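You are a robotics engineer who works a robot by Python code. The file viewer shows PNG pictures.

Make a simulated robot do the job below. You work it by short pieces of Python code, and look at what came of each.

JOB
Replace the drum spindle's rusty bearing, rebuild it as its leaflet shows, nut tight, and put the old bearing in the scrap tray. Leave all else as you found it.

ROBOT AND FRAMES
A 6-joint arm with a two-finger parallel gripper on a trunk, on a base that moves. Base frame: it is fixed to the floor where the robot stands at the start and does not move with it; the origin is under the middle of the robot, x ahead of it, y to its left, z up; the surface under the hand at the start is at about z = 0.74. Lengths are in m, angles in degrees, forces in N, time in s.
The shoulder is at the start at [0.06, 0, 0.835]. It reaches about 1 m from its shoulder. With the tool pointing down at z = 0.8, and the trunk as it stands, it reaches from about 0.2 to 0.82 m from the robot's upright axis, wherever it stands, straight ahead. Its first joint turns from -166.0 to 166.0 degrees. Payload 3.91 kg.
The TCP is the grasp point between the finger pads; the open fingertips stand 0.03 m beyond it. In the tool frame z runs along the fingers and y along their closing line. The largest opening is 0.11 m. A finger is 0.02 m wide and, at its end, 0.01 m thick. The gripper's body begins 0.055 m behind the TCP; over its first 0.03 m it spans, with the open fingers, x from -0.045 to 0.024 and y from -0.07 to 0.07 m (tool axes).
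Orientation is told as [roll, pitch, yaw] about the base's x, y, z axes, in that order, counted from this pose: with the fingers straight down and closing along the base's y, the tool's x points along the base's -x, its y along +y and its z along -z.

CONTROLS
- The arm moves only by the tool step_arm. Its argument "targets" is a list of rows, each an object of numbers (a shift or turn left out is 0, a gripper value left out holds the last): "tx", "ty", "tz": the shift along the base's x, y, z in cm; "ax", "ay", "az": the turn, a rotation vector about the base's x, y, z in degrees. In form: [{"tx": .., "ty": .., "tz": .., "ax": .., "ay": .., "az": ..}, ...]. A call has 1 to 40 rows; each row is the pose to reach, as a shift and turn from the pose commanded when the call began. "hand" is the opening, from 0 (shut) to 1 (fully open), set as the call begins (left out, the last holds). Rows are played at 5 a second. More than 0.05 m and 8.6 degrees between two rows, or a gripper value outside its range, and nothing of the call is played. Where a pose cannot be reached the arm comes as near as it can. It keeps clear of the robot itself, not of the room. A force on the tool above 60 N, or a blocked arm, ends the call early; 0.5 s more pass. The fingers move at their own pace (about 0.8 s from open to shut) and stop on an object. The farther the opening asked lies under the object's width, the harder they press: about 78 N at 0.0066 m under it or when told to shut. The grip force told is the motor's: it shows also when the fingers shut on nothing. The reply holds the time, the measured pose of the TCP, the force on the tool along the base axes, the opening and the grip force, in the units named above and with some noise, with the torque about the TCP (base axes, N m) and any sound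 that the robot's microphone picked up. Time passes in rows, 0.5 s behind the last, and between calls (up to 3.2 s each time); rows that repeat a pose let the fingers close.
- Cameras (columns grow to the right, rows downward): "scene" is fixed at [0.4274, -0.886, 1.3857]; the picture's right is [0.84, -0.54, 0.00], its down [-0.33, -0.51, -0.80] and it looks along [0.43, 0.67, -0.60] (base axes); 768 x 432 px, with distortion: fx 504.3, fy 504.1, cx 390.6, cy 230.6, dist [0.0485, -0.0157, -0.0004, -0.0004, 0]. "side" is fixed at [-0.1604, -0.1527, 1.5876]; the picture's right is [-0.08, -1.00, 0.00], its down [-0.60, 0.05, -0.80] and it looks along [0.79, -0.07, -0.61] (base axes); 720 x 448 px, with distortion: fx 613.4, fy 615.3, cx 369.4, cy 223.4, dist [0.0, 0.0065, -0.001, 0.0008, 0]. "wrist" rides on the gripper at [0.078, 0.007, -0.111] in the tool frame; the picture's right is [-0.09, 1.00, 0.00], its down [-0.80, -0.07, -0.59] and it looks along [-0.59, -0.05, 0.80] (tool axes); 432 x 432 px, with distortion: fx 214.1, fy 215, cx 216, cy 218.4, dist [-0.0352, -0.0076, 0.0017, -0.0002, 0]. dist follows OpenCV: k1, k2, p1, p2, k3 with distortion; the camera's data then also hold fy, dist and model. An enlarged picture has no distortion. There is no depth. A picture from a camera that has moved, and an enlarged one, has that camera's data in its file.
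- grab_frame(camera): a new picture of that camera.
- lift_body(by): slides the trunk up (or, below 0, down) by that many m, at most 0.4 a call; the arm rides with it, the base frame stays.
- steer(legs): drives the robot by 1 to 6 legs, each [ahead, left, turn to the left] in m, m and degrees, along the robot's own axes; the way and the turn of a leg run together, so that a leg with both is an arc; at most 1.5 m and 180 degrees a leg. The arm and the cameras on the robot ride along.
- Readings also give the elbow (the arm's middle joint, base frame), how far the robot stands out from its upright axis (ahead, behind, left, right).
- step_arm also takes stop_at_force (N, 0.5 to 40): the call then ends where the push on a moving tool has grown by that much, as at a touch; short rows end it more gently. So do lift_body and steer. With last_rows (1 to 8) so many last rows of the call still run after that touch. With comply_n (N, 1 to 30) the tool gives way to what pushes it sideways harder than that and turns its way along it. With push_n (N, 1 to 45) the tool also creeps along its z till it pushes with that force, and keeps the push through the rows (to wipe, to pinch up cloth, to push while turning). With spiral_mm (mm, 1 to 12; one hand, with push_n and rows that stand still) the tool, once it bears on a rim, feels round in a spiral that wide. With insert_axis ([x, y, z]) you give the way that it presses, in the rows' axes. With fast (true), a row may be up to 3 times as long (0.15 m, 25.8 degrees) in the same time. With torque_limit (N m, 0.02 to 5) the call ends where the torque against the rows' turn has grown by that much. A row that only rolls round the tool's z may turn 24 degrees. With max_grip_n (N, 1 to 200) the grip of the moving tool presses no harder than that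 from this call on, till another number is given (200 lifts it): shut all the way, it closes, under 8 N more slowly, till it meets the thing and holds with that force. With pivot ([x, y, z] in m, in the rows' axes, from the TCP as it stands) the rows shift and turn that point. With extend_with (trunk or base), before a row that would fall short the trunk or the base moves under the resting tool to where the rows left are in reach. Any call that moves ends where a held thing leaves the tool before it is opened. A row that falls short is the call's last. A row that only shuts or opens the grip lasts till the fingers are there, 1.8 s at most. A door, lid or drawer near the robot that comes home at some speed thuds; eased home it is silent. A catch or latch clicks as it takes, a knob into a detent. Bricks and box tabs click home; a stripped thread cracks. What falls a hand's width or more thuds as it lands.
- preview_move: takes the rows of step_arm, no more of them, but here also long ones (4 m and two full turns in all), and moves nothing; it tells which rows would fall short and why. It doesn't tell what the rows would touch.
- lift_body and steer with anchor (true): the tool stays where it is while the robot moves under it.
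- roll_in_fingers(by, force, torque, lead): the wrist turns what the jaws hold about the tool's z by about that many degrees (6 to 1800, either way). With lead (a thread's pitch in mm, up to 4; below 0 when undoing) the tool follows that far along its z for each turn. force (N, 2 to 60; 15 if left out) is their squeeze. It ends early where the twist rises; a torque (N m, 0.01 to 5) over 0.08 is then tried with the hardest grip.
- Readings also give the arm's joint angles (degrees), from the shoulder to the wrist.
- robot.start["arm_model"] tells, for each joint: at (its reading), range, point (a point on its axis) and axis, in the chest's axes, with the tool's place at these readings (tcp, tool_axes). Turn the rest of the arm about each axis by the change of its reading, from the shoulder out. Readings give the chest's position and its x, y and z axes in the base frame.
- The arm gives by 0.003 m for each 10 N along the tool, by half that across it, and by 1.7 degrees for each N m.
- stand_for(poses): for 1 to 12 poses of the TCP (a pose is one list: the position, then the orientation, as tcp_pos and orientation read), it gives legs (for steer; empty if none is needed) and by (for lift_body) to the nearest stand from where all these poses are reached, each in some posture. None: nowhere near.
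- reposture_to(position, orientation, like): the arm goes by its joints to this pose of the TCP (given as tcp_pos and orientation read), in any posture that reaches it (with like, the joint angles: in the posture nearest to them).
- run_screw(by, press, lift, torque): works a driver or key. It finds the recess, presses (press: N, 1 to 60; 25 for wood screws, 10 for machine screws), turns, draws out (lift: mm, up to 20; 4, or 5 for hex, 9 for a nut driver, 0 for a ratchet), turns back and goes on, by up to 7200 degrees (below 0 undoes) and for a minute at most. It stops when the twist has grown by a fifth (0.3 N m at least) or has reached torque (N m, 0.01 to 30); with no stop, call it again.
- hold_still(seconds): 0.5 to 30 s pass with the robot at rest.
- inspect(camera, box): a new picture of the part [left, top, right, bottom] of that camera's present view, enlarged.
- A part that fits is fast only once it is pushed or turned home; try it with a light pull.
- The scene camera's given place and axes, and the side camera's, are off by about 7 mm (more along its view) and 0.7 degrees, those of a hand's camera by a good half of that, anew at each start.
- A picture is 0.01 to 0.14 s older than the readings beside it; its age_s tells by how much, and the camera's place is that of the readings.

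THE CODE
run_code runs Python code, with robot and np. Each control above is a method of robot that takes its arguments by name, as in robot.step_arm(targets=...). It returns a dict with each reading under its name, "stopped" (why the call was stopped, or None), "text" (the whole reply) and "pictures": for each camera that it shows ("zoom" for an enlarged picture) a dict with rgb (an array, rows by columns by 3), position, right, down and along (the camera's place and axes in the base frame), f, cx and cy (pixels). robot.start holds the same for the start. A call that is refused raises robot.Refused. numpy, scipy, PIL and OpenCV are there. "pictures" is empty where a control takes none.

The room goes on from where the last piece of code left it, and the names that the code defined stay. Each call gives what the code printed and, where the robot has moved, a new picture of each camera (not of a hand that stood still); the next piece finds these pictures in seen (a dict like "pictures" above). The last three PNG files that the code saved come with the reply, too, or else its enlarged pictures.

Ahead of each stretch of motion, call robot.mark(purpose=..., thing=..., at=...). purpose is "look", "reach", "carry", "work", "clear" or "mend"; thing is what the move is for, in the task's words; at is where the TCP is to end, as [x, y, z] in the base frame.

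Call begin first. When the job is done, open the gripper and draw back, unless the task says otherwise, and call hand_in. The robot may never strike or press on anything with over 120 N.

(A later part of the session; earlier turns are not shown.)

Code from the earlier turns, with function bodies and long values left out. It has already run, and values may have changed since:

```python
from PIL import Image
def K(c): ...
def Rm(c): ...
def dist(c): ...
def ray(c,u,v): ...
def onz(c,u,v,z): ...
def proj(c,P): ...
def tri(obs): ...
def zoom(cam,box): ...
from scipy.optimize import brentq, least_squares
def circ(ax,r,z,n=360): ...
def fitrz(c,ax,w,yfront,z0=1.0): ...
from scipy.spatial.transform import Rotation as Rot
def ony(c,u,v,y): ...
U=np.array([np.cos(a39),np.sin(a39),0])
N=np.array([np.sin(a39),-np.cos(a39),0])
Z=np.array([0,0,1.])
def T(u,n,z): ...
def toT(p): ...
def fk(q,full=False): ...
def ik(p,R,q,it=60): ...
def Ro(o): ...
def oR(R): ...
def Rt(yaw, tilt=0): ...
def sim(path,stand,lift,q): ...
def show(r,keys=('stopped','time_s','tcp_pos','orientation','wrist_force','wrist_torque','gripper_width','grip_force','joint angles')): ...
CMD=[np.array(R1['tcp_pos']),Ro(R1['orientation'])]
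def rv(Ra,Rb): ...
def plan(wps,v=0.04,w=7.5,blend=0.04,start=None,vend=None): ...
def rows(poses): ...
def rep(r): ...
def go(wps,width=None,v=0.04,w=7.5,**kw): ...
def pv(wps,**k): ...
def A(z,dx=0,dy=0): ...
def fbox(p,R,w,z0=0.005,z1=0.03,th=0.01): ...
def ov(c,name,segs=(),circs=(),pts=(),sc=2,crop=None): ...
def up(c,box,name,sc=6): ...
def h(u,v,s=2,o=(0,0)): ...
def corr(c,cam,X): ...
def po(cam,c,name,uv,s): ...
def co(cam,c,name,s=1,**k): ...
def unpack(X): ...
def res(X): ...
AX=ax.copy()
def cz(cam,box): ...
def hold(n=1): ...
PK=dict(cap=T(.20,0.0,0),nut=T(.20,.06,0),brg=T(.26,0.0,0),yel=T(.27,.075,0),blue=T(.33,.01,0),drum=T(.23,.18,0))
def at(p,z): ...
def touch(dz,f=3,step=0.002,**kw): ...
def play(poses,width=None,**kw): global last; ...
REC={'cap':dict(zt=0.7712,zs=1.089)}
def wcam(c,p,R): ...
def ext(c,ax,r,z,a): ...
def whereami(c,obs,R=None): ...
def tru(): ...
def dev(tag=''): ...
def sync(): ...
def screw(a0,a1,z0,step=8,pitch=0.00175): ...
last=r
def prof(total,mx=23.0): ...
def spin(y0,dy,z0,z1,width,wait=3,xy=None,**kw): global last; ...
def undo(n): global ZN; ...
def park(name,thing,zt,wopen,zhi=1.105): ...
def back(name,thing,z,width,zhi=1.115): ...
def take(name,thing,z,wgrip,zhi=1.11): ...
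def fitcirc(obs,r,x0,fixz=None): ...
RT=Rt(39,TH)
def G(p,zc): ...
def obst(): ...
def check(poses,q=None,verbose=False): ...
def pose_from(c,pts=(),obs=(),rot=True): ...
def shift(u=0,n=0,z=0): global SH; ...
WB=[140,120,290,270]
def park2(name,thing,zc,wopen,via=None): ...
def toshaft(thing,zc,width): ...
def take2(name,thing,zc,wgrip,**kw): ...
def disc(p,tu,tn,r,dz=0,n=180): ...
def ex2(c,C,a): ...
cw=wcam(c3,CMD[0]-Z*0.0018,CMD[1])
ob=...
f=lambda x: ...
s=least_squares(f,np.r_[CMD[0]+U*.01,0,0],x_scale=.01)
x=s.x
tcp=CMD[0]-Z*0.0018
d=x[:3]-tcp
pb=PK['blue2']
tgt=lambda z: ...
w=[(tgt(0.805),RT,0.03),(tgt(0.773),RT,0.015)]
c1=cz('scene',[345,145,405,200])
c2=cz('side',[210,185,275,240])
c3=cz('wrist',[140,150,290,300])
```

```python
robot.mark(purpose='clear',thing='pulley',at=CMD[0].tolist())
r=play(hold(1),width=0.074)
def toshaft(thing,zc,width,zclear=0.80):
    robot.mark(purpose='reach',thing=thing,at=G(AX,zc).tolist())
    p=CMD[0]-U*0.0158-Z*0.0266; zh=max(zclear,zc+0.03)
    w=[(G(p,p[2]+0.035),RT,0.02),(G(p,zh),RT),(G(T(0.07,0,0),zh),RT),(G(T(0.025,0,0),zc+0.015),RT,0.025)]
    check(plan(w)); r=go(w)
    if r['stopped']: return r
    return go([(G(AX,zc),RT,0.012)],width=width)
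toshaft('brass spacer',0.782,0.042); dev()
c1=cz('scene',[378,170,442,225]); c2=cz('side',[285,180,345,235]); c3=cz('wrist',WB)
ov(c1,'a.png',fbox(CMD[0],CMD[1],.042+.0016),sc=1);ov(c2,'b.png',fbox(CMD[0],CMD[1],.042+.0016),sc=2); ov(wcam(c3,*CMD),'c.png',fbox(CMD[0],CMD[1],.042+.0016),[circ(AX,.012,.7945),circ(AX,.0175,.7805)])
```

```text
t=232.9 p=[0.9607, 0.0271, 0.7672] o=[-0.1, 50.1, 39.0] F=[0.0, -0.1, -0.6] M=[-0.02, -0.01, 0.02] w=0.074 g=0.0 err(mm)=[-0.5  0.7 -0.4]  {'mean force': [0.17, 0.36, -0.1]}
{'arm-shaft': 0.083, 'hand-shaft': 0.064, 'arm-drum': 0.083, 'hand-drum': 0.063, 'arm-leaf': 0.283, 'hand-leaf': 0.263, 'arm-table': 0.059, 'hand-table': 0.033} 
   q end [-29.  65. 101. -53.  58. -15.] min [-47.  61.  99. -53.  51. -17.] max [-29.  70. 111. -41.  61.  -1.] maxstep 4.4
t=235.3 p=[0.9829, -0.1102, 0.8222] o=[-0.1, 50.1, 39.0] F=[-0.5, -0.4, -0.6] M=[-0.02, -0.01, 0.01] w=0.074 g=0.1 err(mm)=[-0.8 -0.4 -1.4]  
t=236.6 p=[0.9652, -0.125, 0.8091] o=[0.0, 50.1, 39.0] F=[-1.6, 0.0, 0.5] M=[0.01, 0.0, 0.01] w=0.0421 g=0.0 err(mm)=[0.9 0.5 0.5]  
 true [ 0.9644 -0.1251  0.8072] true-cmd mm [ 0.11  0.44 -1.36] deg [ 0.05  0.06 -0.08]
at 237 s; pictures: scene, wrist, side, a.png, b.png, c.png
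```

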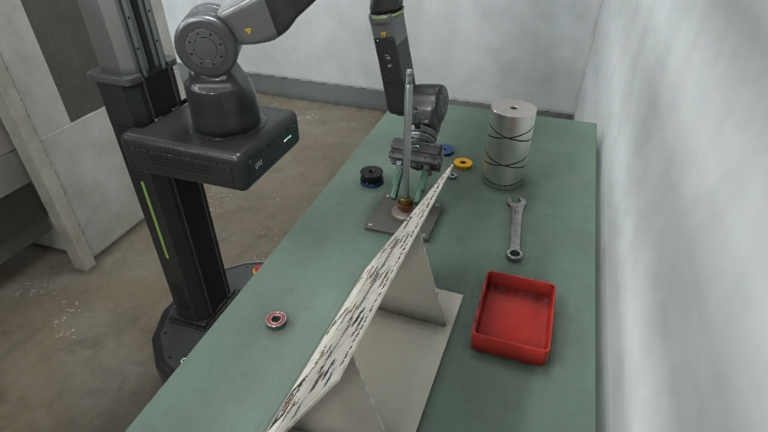

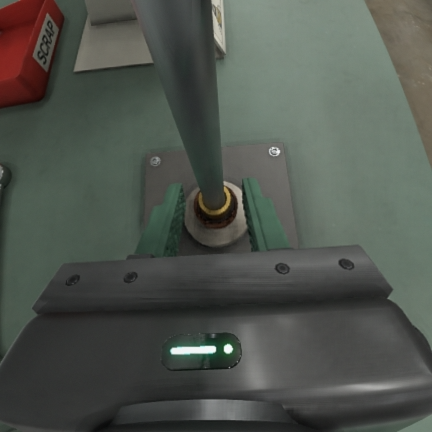

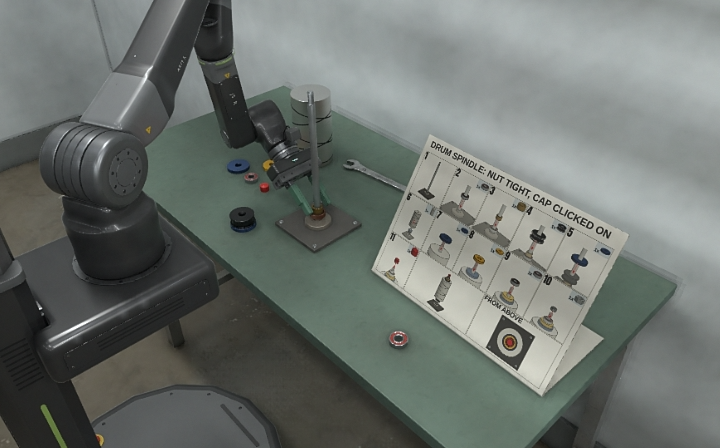

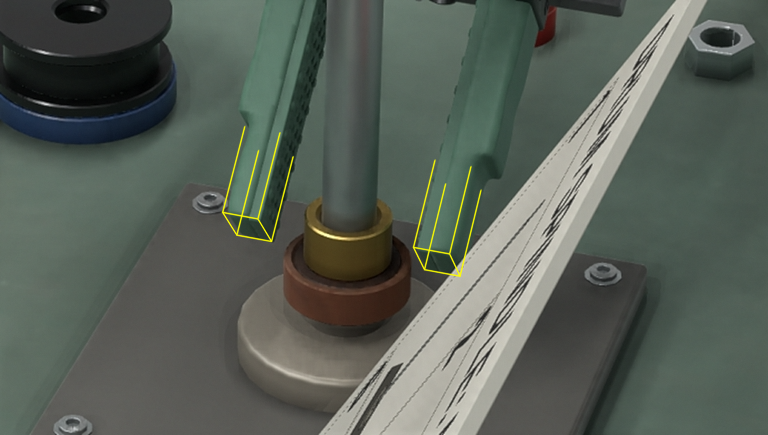

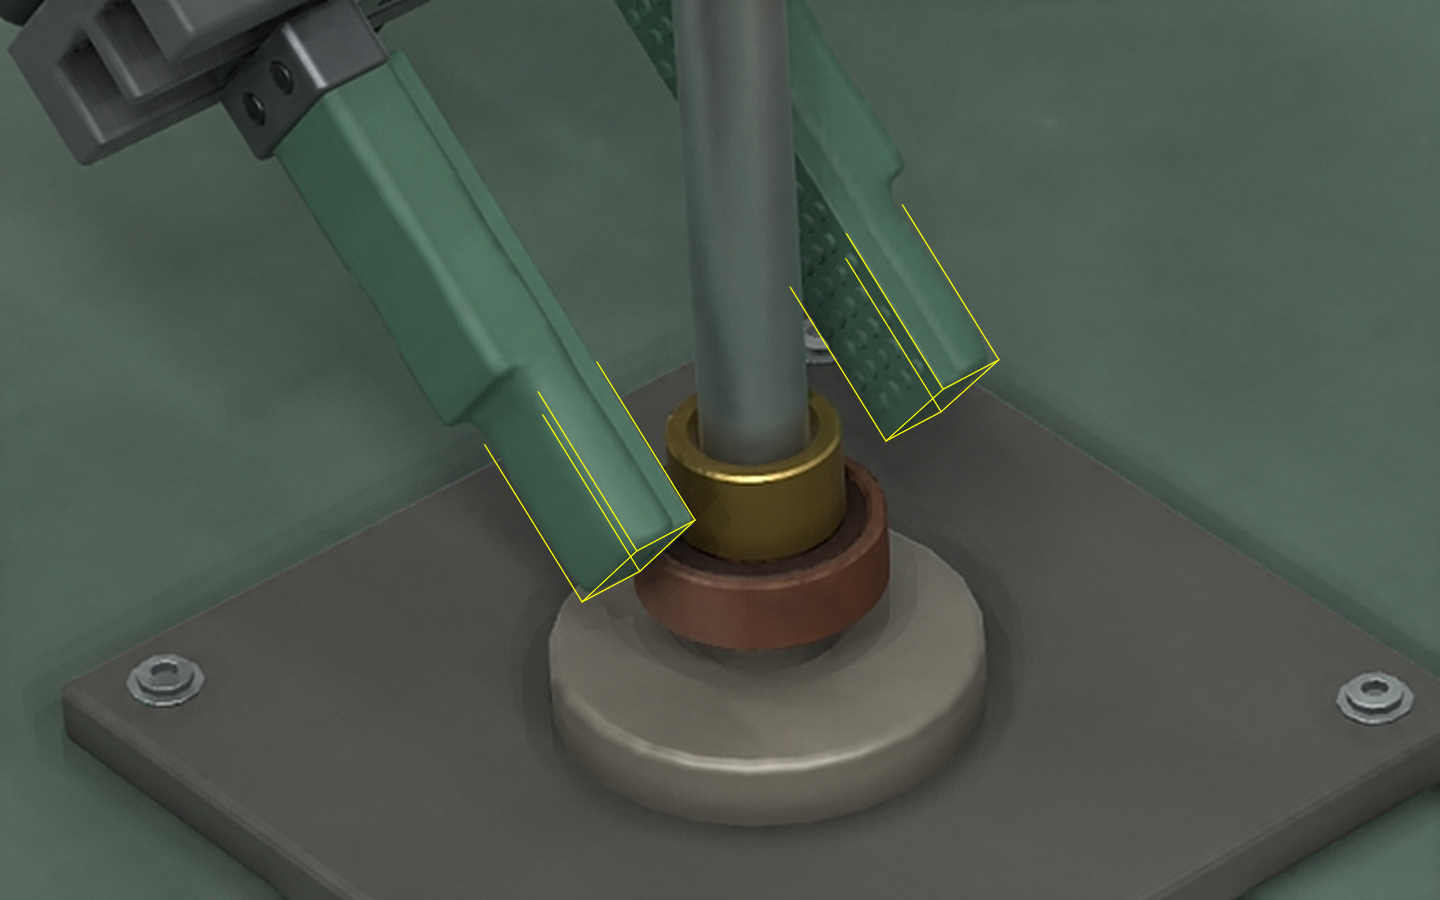

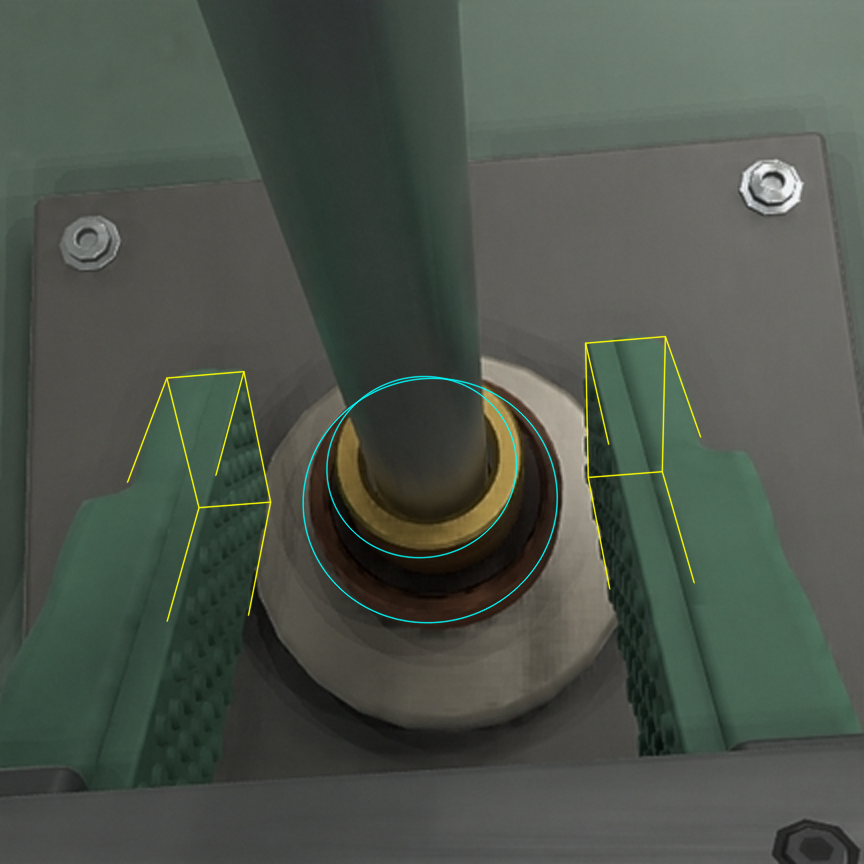

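```python
shift(0.2,0.7,0); PK['spa']=T(.20,-.12,0)
ok=take2('spa','brass spacer',.782,0.0195); dev()
```

```text
t=237.8 p=[0.9633, -0.1259, 0.8078] o=[0.1, 50.1, 39.0] F=[-1.7, -0.7, 1.4] M=[0.0, 0.0, 0.0] w=0.0226 g=38.2 err(mm)=[-1.  -0.4 -0.8]  {'mean force': [-0.67, -0.38, 2.18]}
t=239.2 p=[0.9631, -0.1249, 0.8187] o=[-0.1, 49.9, 39.1] F=[3.0, -1.1, 0.0] M=[-0.02, -0.07, 0.08] w=0.0226 g=38.6 err(mm)=[-1.2  0.6 -1.9]  
t=242.5 p=[0.9634, -0.1251, 1.1091] o=[0.1, 50.0, 39.0] F=[-0.5, 0.0, -0.9] M=[0.02, -0.04, -0.02] w=0.0226 g=38.2 err(mm)=[-0.9  0.4  0.5]  
 true [ 0.9639 -0.1256  1.1079] true-cmd mm [-0.33 -0.04 -0.73] deg [0.17 0.01 0.02]
at 242 s; pictures: scene, wrist, side, 255_zoom.png, 256_zoom.png, 257_zoom.png
```

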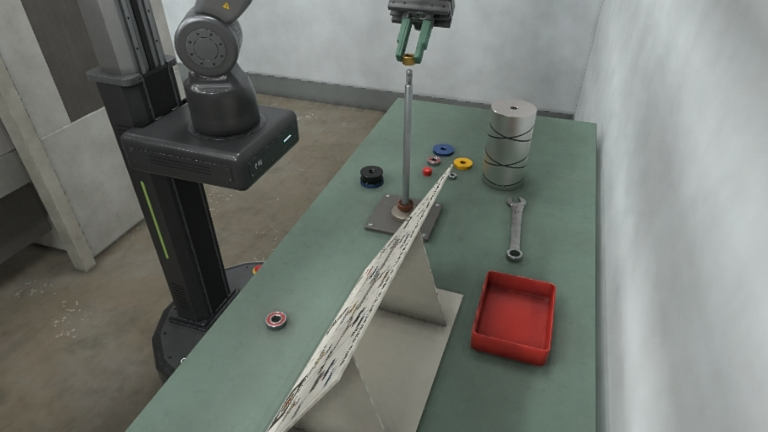

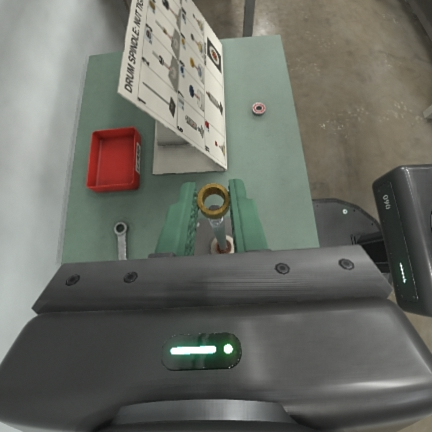

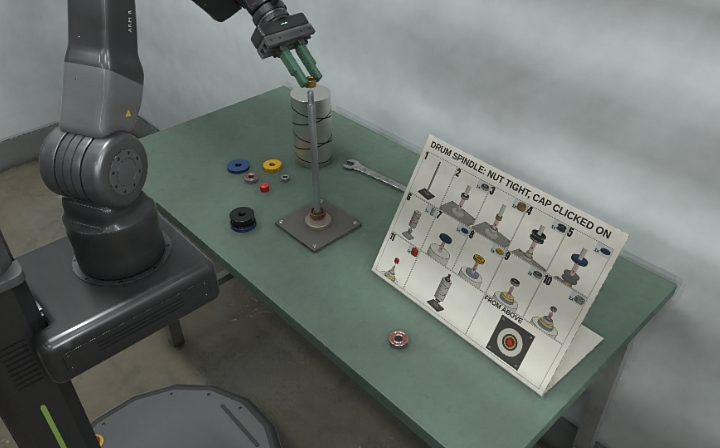

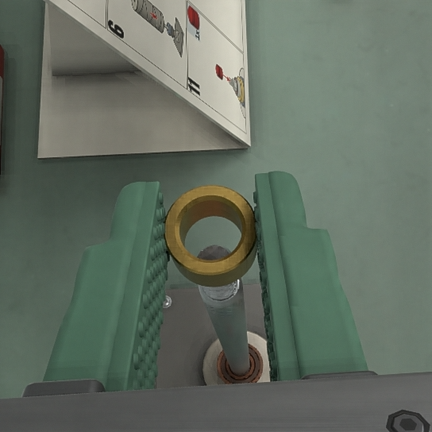

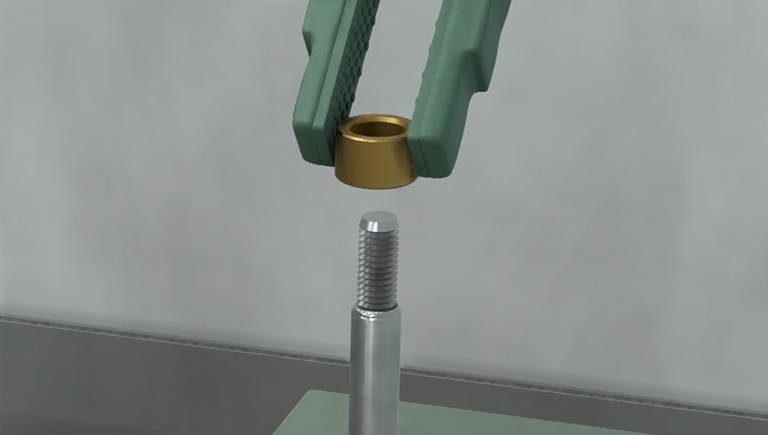

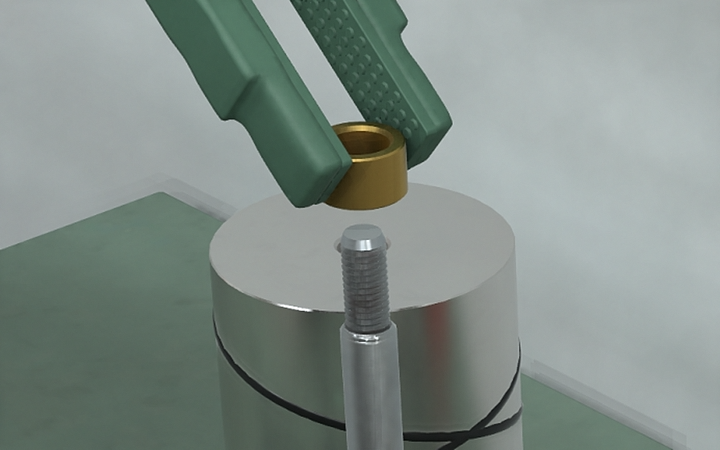

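```python
if park2('spa','brass spacer',0.7425,0.05):
    toshaft('rusty bearing',0.7703,0.05); dev()
c1=cz('scene',[378,170,442,225]); c2=cz('side',[285,180,345,235]); c3=cz('wrist',WB)
ov(c1,'a.png',fbox(CMD[0],CMD[1],.05+.0016),sc=1);ov(c2,'b.png',fbox(CMD[0],CMD[1],.05+.0016),sc=2); ov(wcam(c3,*CMD),'c.png',fbox(CMD[0],CMD[1],.05+.0016),[circ(AX,.0175,.7805)])
```

```text
{'arm-shaft': 0.116, 'hand-shaft': 0.102, 'arm-drum': 0.21, 'hand-drum': 0.154, 'arm-leaf': 0.34, 'hand-leaf': 0.303, 'arm-table': 0.06, 'hand-table': 0.034} 
   q end [-57.  71.  94. -28.  63.  -9.] min [-57.  29.  94. -43.  63. -44.] max [-29.  71. 102. -26.  86.  -9.] maxstep 5.2
t=245.7 p=[1.0435, 0.0945, 0.7746] o=[0.0, 50.0, 39.0] F=[0.3, 0.5, 0.4] M=[0.02, -0.02, -0.01] w=0.0226 g=37.7 err(mm)=[-0.7  0.9  0.5]  
t=247.1 p=[1.0438, 0.0938, 0.7673] o=[0.1, 50.0, 39.0] F=[-0.4, -1.0, -0.8] M=[0.03, 0.02, -0.01] w=0.0226 g=38.0 err(mm)=[-0.4  0.2 -0. ] STOP:stopped in row 5: the force on the tool changed by as much as was asked; the commanded pose now lies on the row's line, as far along as the tool got 
 true [1.0426 0.0943 0.7669] true-cmd mm [-1.57  0.71 -0.42] deg [-0.01  0.08  0.06]
t=247.9 p=[1.0432, 0.0931, 0.7684] o=[0.2, 50.1, 39.2] F=[-0.4, 1.1, 0.1] M=[0.0, -0.02, 0.01] w=0.0498 g=0.1 err(mm)=[-1.  -0.5  1.1]  {'mean force': [-0.33, 0.0, 0.39]}
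{'arm-shaft': 0.083, 'hand-shaft': 0.064, 'arm-drum': 0.082, 'hand-drum': 0.062, 'arm-leaf': 0.282, 'hand-leaf': 0.263, 'arm-table': 0.059, 'hand-table': 0.033} 
   q end [-29.  66. 101. -54.  57. -14.] min [-57.  64.  94. -54.  57. -16.] max [-29.  71. 101. -28.  65.  -9.] maxstep 5.0
t=250.3 p=[0.9819, -0.1095, 0.8113] o=[0.3, 50.1, 39.2] F=[0.5, 0.0, -0.5] M=[-0.03, 0.0, 0.01] w=0.0498 g=0.0 err(mm)=[-1.8  0.3 -0.6]  
t=251.6 p=[0.9631, -0.1241, 0.7974] o=[0.3, 50.1, 39.2] F=[-0.1, -0.4, 0.2] M=[-0.05, -0.03, 0.04] w=0.0498 g=0.1 err(mm)=[-1.2  1.4  0.5]  
 true [ 0.9637 -0.1253  0.797 ] true-cmd mm [-0.51  0.24  0.14] deg [0.21 0.23 0.06]
at 252 s; pictures: scene, wrist, side, a.png, b.png, c.png
```

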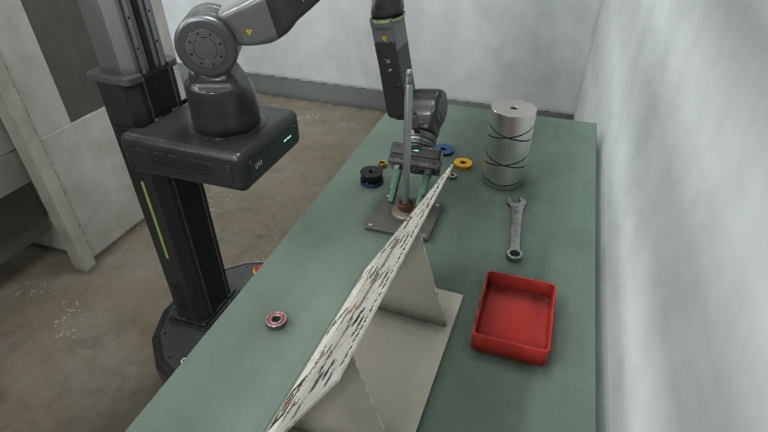

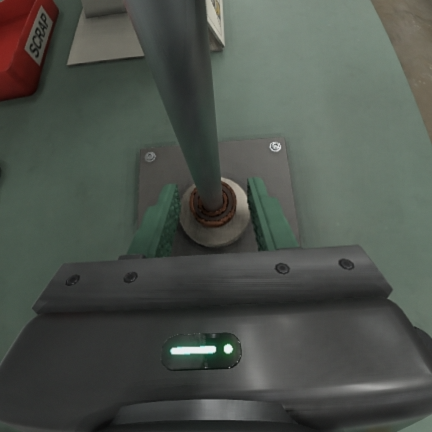

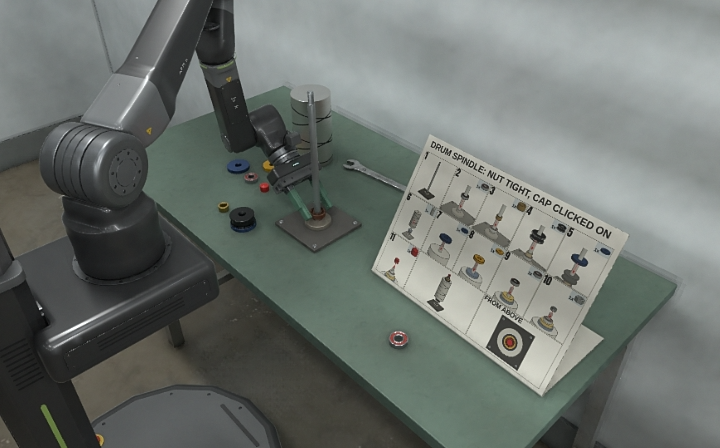

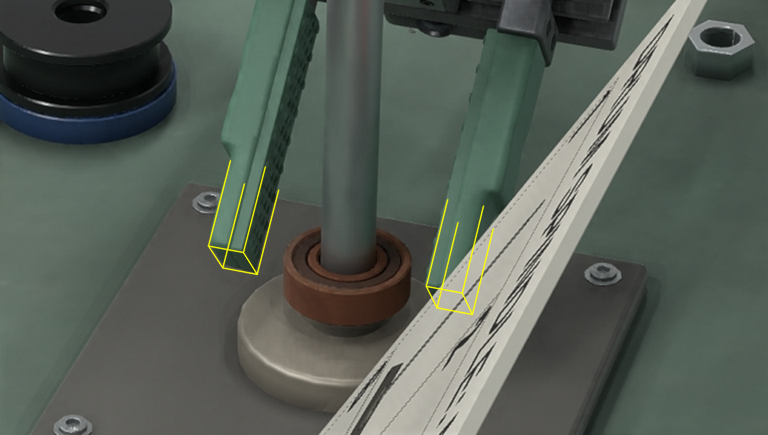

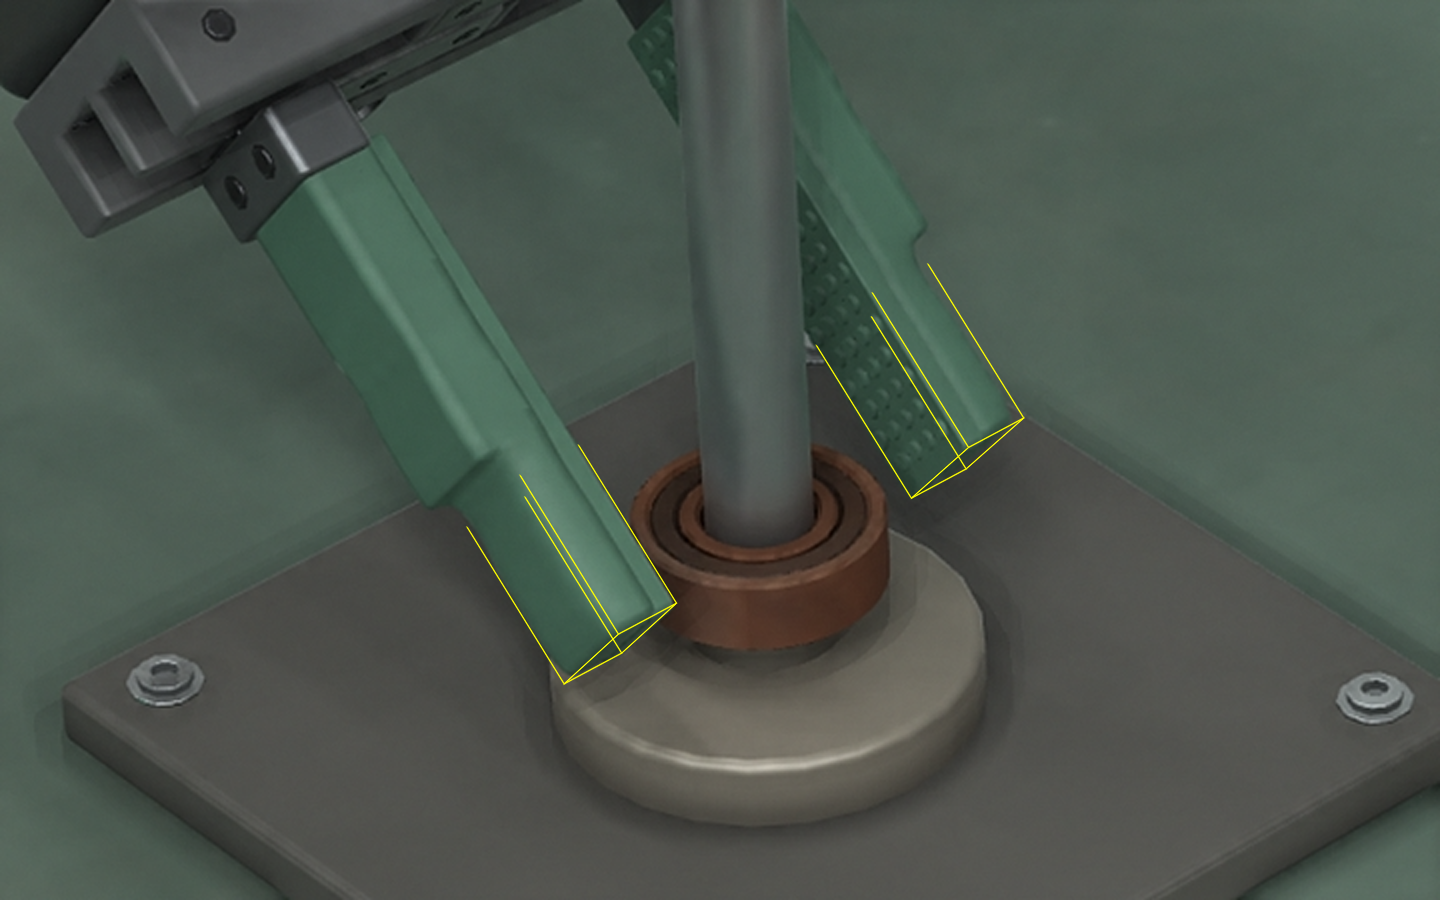

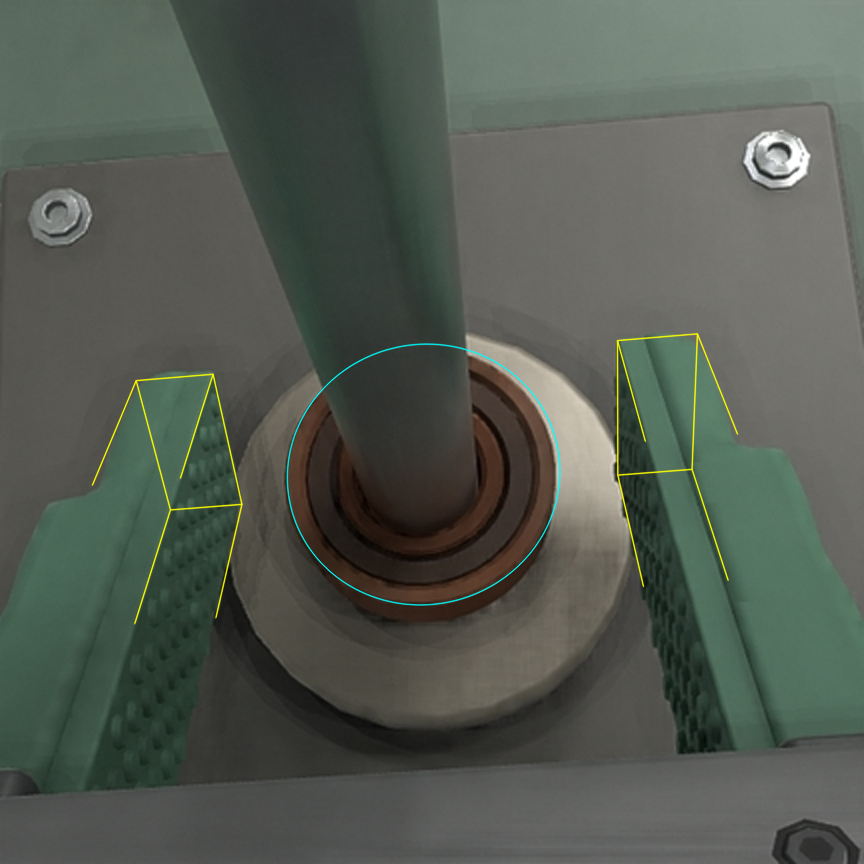

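```python
shift(-0.3,-0.3,0)
ok=take2('old','rusty bearing',.7703,0.0305); dev()
```

```text
t=252.8 p=[0.9642, -0.1249, 0.7975] o=[-0.4, 50.0, 38.8] F=[0.6, 0.4, 0.4] M=[0.02, 0.01, 0.02] w=0.0338 g=38.0 err(mm)=[-0.1  0.6  0.6]  {'mean force': [-0.14, 0.39, 0.07]}
t=254.2 p=[0.9638, -0.1244, 0.8091] o=[-0.5, 50.0, 38.7] F=[0.3, 0.1, -0.9] M=[0.04, -0.03, -0.01] w=0.0338 g=37.7 err(mm)=[-0.5  1.1  0.2]  
t=257.6 p=[0.9634, -0.1267, 1.1079] o=[-0.5, 50.0, 38.7] F=[0.2, -0.3, -0.3] M=[0.03, -0.01, 0.0] w=0.0338 g=37.8 err(mm)=[-0.9 -1.2 -0.7]  
 true [ 0.9639 -0.1241  1.1076] true-cmd mm [-0.35  1.4  -1.  ] deg [-0.   -0.12 -0.07]
at 258 s; pictures: scene, wrist, side, 277_zoom.png, 278_zoom.png, 279_zoom.png
```

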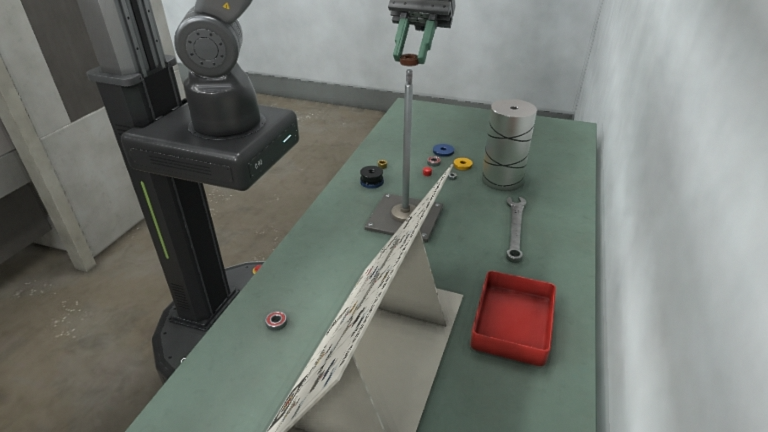

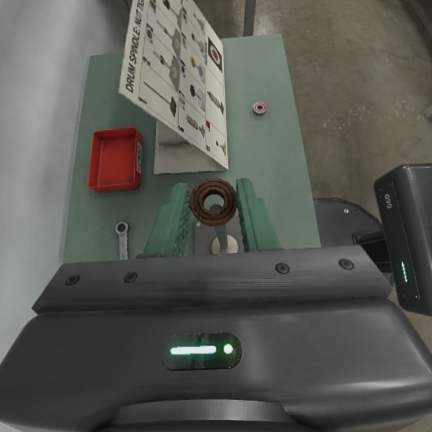

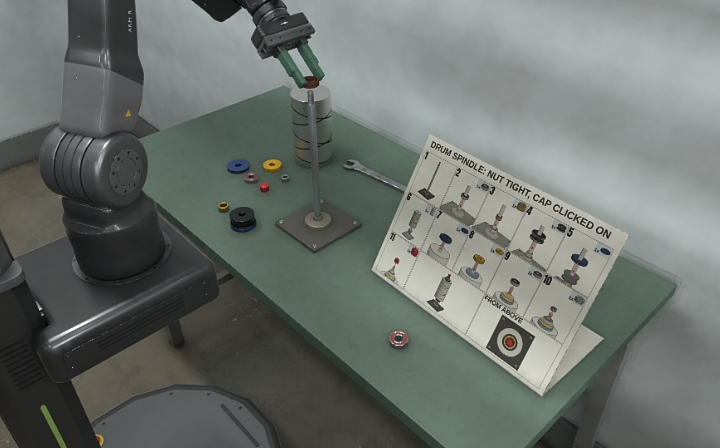

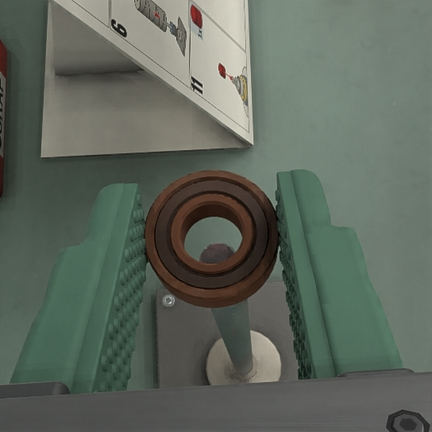

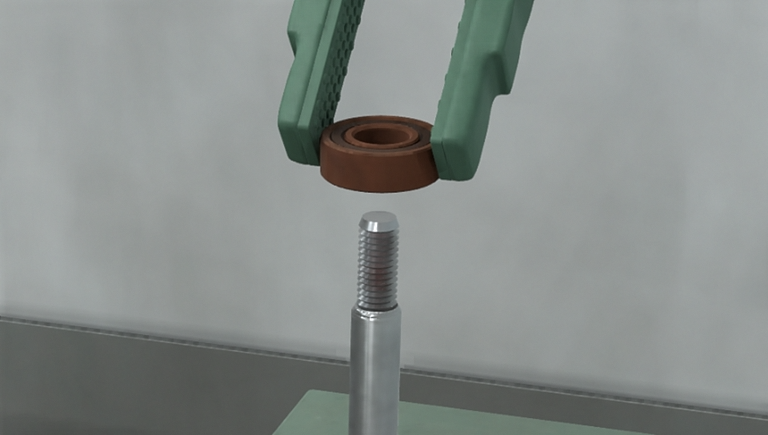

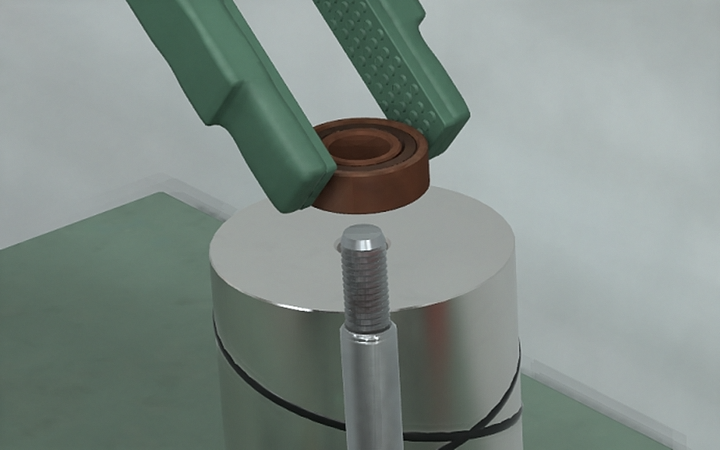

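```python
via=[(G(T(-.02,-.12,0),1.07),RT),(G(T(-.22,-.14,0),0.90),RT)]
w=via+[(G(PK['old'],0.772),RT),(G(PK['old'],0.747),RT,0.02)]
check(plan(w)); pv(w)
print(robot.preview_move(targets=rows(plan(w+[(G(PK['old'],0.77),RT),(G(PK['new'],0.77),RT),(G(PK['new'],0.742),RT)])))['text'])
n1=cz('scene',[258,302,294,338]); n2=cz('side',[382,322,416,356])
```

```text
{'arm-shaft': 0.083, 'hand-shaft': 0.047, 'arm-drum': 0.262, 'hand-drum': 0.223, 'arm-leaf': 0.097, 'hand-leaf': 0.04, 'arm-table': 0.06, 'hand-table': 0.033} 
   q end [  30.   72.  121. -129.   57.   13.] min [ -32.   20.  101. -129.   49.  -44.] max [ 30.  72. 135. -42.  81.  13.] maxstep 12.9
17 every row is in reach
every row is in reach
at 258 s; pictures: scene, wrist, side, 284_zoom.png, 285_zoom.png
```

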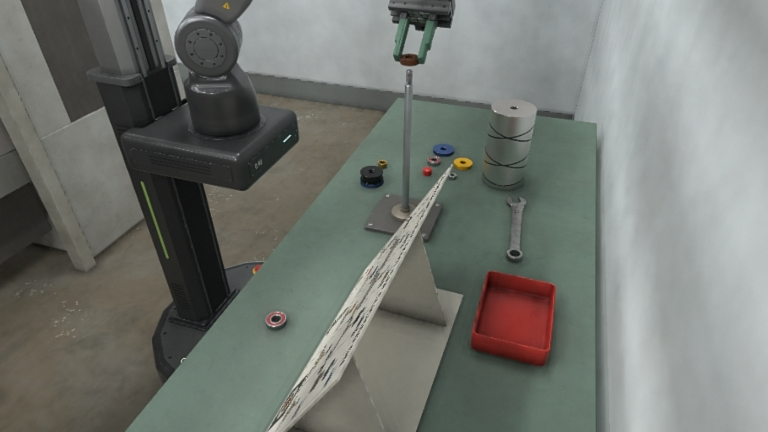

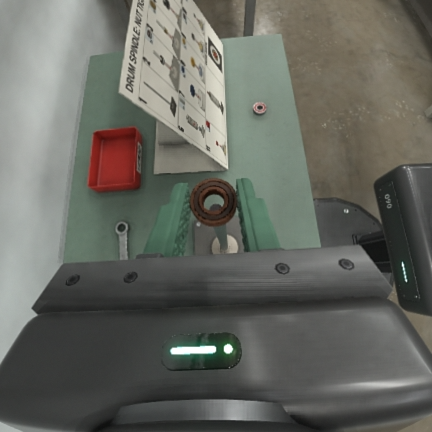

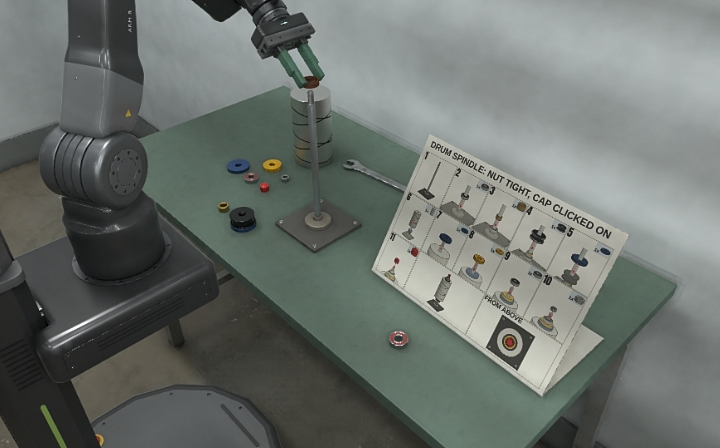

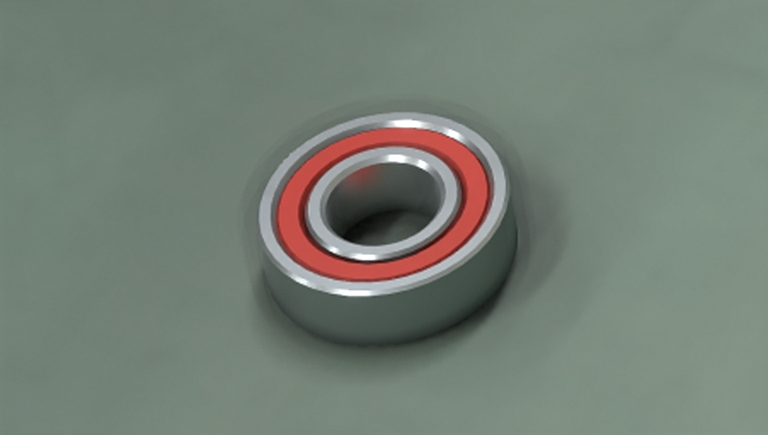

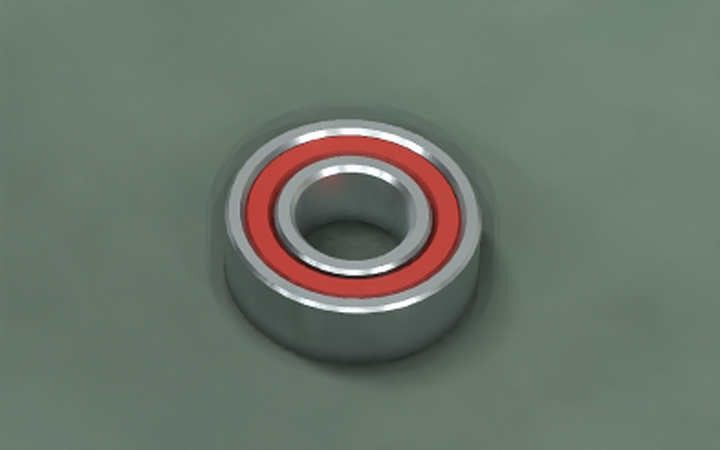

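```python
pp,e=tri([(n1,384,203),(n2,353,215)]); print(pp,e,toT(pp)); PK['new']=at(pp,0)
via=[(G(T(-.02,-.125,0),1.07),RT,0.03),(G(T(-.22,-.145,0),0.90),RT,0.035)]
if park2('old','rusty bearing',0.742,0.052,via=via):
    robot.mark(purpose='reach',thing='new bearing',at=G(PK['new'],0.742).tolist())
    r=go([(G(PK['old'],0.772),RT,0.02),(G(PK['new']+U*0.01,0.77),RT,0.03),(G(PK['new'],0.755),RT,0.015)]); dev()
c1=cz('scene',[240,265,320,340]); c2=cz('side',[350,290,420,360]); c3=cz('wrist',WB)
ov(c1,'a.png',fbox(CMD[0],CMD[1],.052+.0016),[circ(pp,.0175,.752)],sc=1);ov(c2,'b.png',fbox(CMD[0],CMD[1],.052+.0016),[circ(pp,.0175,.752)],sc=1); ov(wcam(c3,*CMD),'c.png',fbox(CMD[0],CMD[1],.052+.0016),[circ(pp,.0175,.752)])
```

```text
[ 0.5921 -0.2739  0.7497] [8.215868610269608e-05, 8.215868610264124e-05] [-0.3668 -0.1189  0.7497]
{'arm-shaft': 0.087, 'hand-shaft': 0.052, 'arm-drum': 0.261, 'hand-drum': 0.222, 'arm-leaf': 0.097, 'hand-leaf': 0.04, 'arm-table': 0.06, 'hand-table': 0.033} 
   q end [  30.   72.  121. -129.   57.   13.] min [ -33.   19.  101. -129.   49.  -44.] max [ 30.  72. 135. -41.  81.  13.] maxstep 11.7
t=262.5 p=[0.6627, -0.2037, 0.7749] o=[-0.5, 49.9, 38.8] F=[-0.3, 0.6, 0.2] M=[-0.02, 0.0, 0.01] w=0.0338 g=37.8 err(mm)=[1.7 0.2 1.3]  
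t=264.1 p=[0.6611, -0.2032, 0.766] o=[-0.3, 49.8, 38.8] F=[0.0, 0.1, -1.4] M=[0.02, -0.02, -0.01] w=0.0338 g=37.6 err(mm)=[0.1 0.7 0. ] STOP:stopped in row 5: the force on the tool changed by as much as was asked; the commanded pose now lies on the row's line, as far along as the tool got 
 true [ 0.6616 -0.2021  0.7665] true-cmd mm [0.67 1.77 0.45] deg [ 0.03 -0.2   0.01]
t=264.6 p=[0.661, -0.2037, 0.7668] o=[-0.1, 49.9, 38.8] F=[-0.1, 0.2, 0.6] M=[-0.03, 0.0, -0.01] w=0.0519 g=0.1 err(mm)=[0.  0.2 0.8]  {'mean force': [-0.03, 0.36, -0.45]}
t=266.5 p=[0.6051, -0.264, 0.7831] o=[-0.2, 49.7, 38.9] F=[1.7, -0.4, -0.4] M=[0.0, -0.01, -0.01] w=0.0519 g=0.0 err(mm)=[ 0.7 -0.1  1.5]  
 true [ 0.605  -0.264   0.7818] true-cmd mm [ 0.58 -0.08  0.17] deg [ 0.07 -0.12  0.08]
at 266 s; pictures: scene, wrist, side, a.png, b.png, c.png
```

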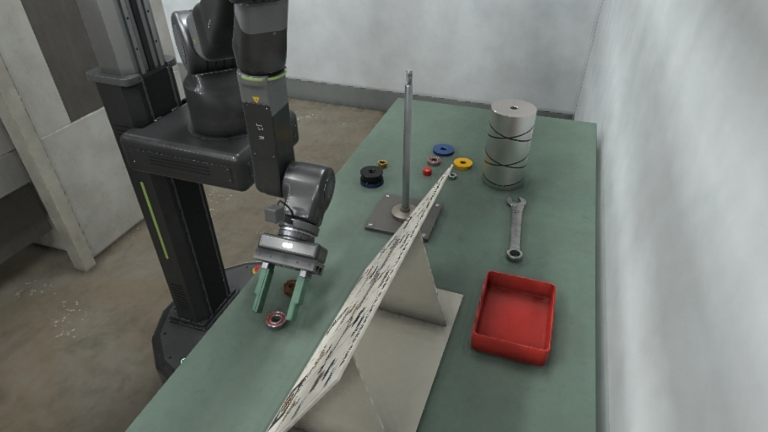

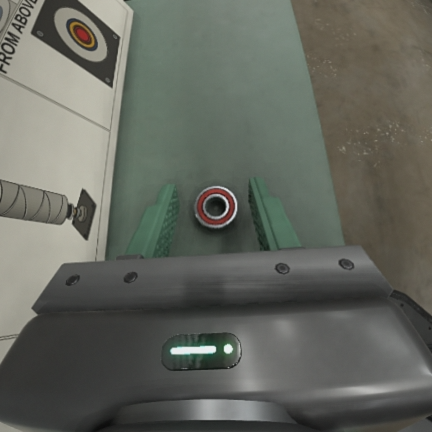

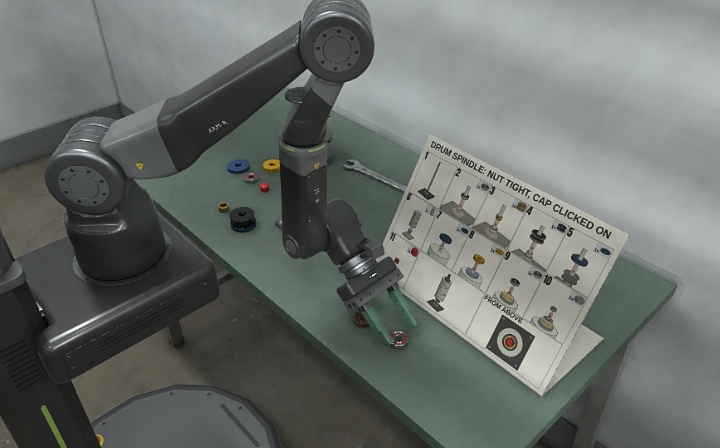

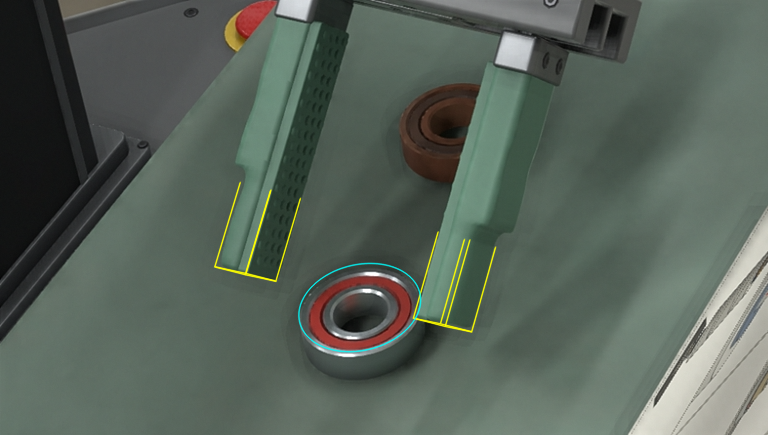

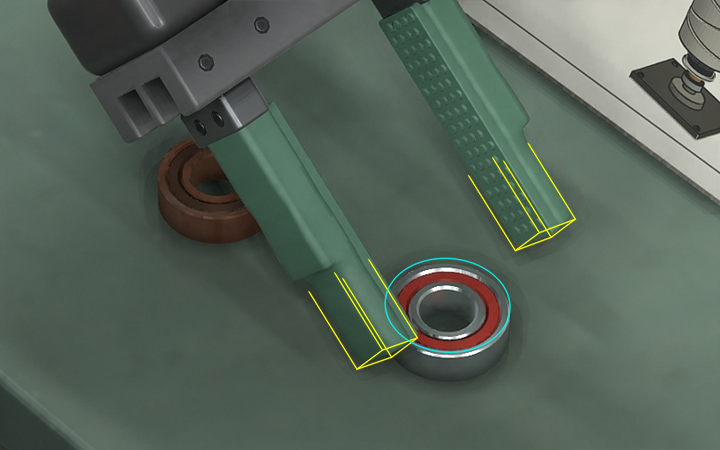

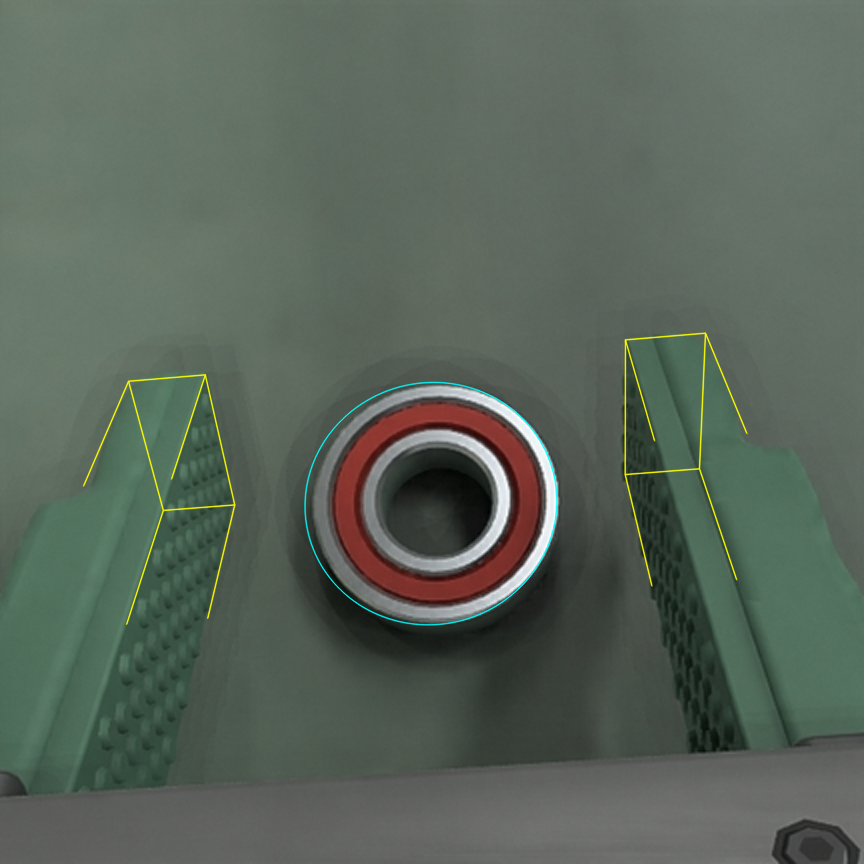

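```python
pn=PK['new']-N*0.0004
r=go([(G(pn,0.7402),RT,0.008)])
r=play(hold(3),width=0.0305)
h0=cz('wrist',WB)
robot.mark(purpose='carry',thing='new bearing',at=G(AX,1.08).tolist())
w=[(G(pn,0.78),RT,0.02),(G(T(-.22,-.145,0),0.90),RT,0.035),(G(T(-.02,-.125,0),1.085),RT,0.035),(G(AX,1.095),RT,0.03),(G(AX,1.082),RT,0.008)]
check(plan(w))
if last['grip_force']>20 and last['gripper_width']>0.032:
    r=go(w); dev()
c1=cz('scene',[375,35,445,105]); c2=cz('side',[280,60,340,120]); c3=cz('wrist',WB)
def pair(a,b,name):
    Image.fromarray(np.concatenate([a['rgb'],b['rgb']],1)).save(name)
pair(REC['old']['held'],c3,'c.png'); pair(REC['old']['sc'],c1,'a.png'); pair(REC['old']['sd'],c2,'b.png')
```

```text
t=267.6 p=[0.6038, -0.2636, 0.768] o=[-0.3, 49.9, 38.8] F=[0.6, -0.1, 0.5] M=[0.02, -0.01, -0.04] w=0.0519 g=0.0 err(mm)=[-0.3  0.   1.2]  
t=268.8 p=[0.604, -0.2636, 0.7681] o=[-0.2, 49.8, 38.8] F=[1.3, -0.8, 2.3] M=[-0.03, -0.01, -0.01] w=0.0333 g=30.2 err(mm)=[-0.1  0.   1.3]  {'mean force': [0.3, -0.5, 0.91]}
{'arm-shaft': 0.089, 'hand-shaft': 0.052, 'arm-drum': 0.257, 'hand-drum': 0.219, 'arm-leaf': 0.085, 'hand-leaf': 0.028, 'arm-table': 0.059, 'hand-table': 0.033} 
   q end [-27.  30.  99. -44.  82. -45.] min [ -32.   17.   99. -134.   49.  -45.] max [ 41.  71. 135. -41.  83.   3.] maxstep 11.9
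t=274.5 p=[0.9642, -0.1253, 1.1111] o=[-0.2, 49.8, 38.8] F=[-0.4, 0.0, -0.8] M=[0.0, 0.0, 0.02] w=0.0333 g=30.5 err(mm)=[-0.1  0.2  2.5]  
 true [ 0.9645 -0.1232  1.1102] true-cmd mm [0.28 2.33 1.57] deg [ 0.22 -0.19 -0.1 ]
at 274 s; pictures: scene, wrist, side, c.png, a.png, b.png
```

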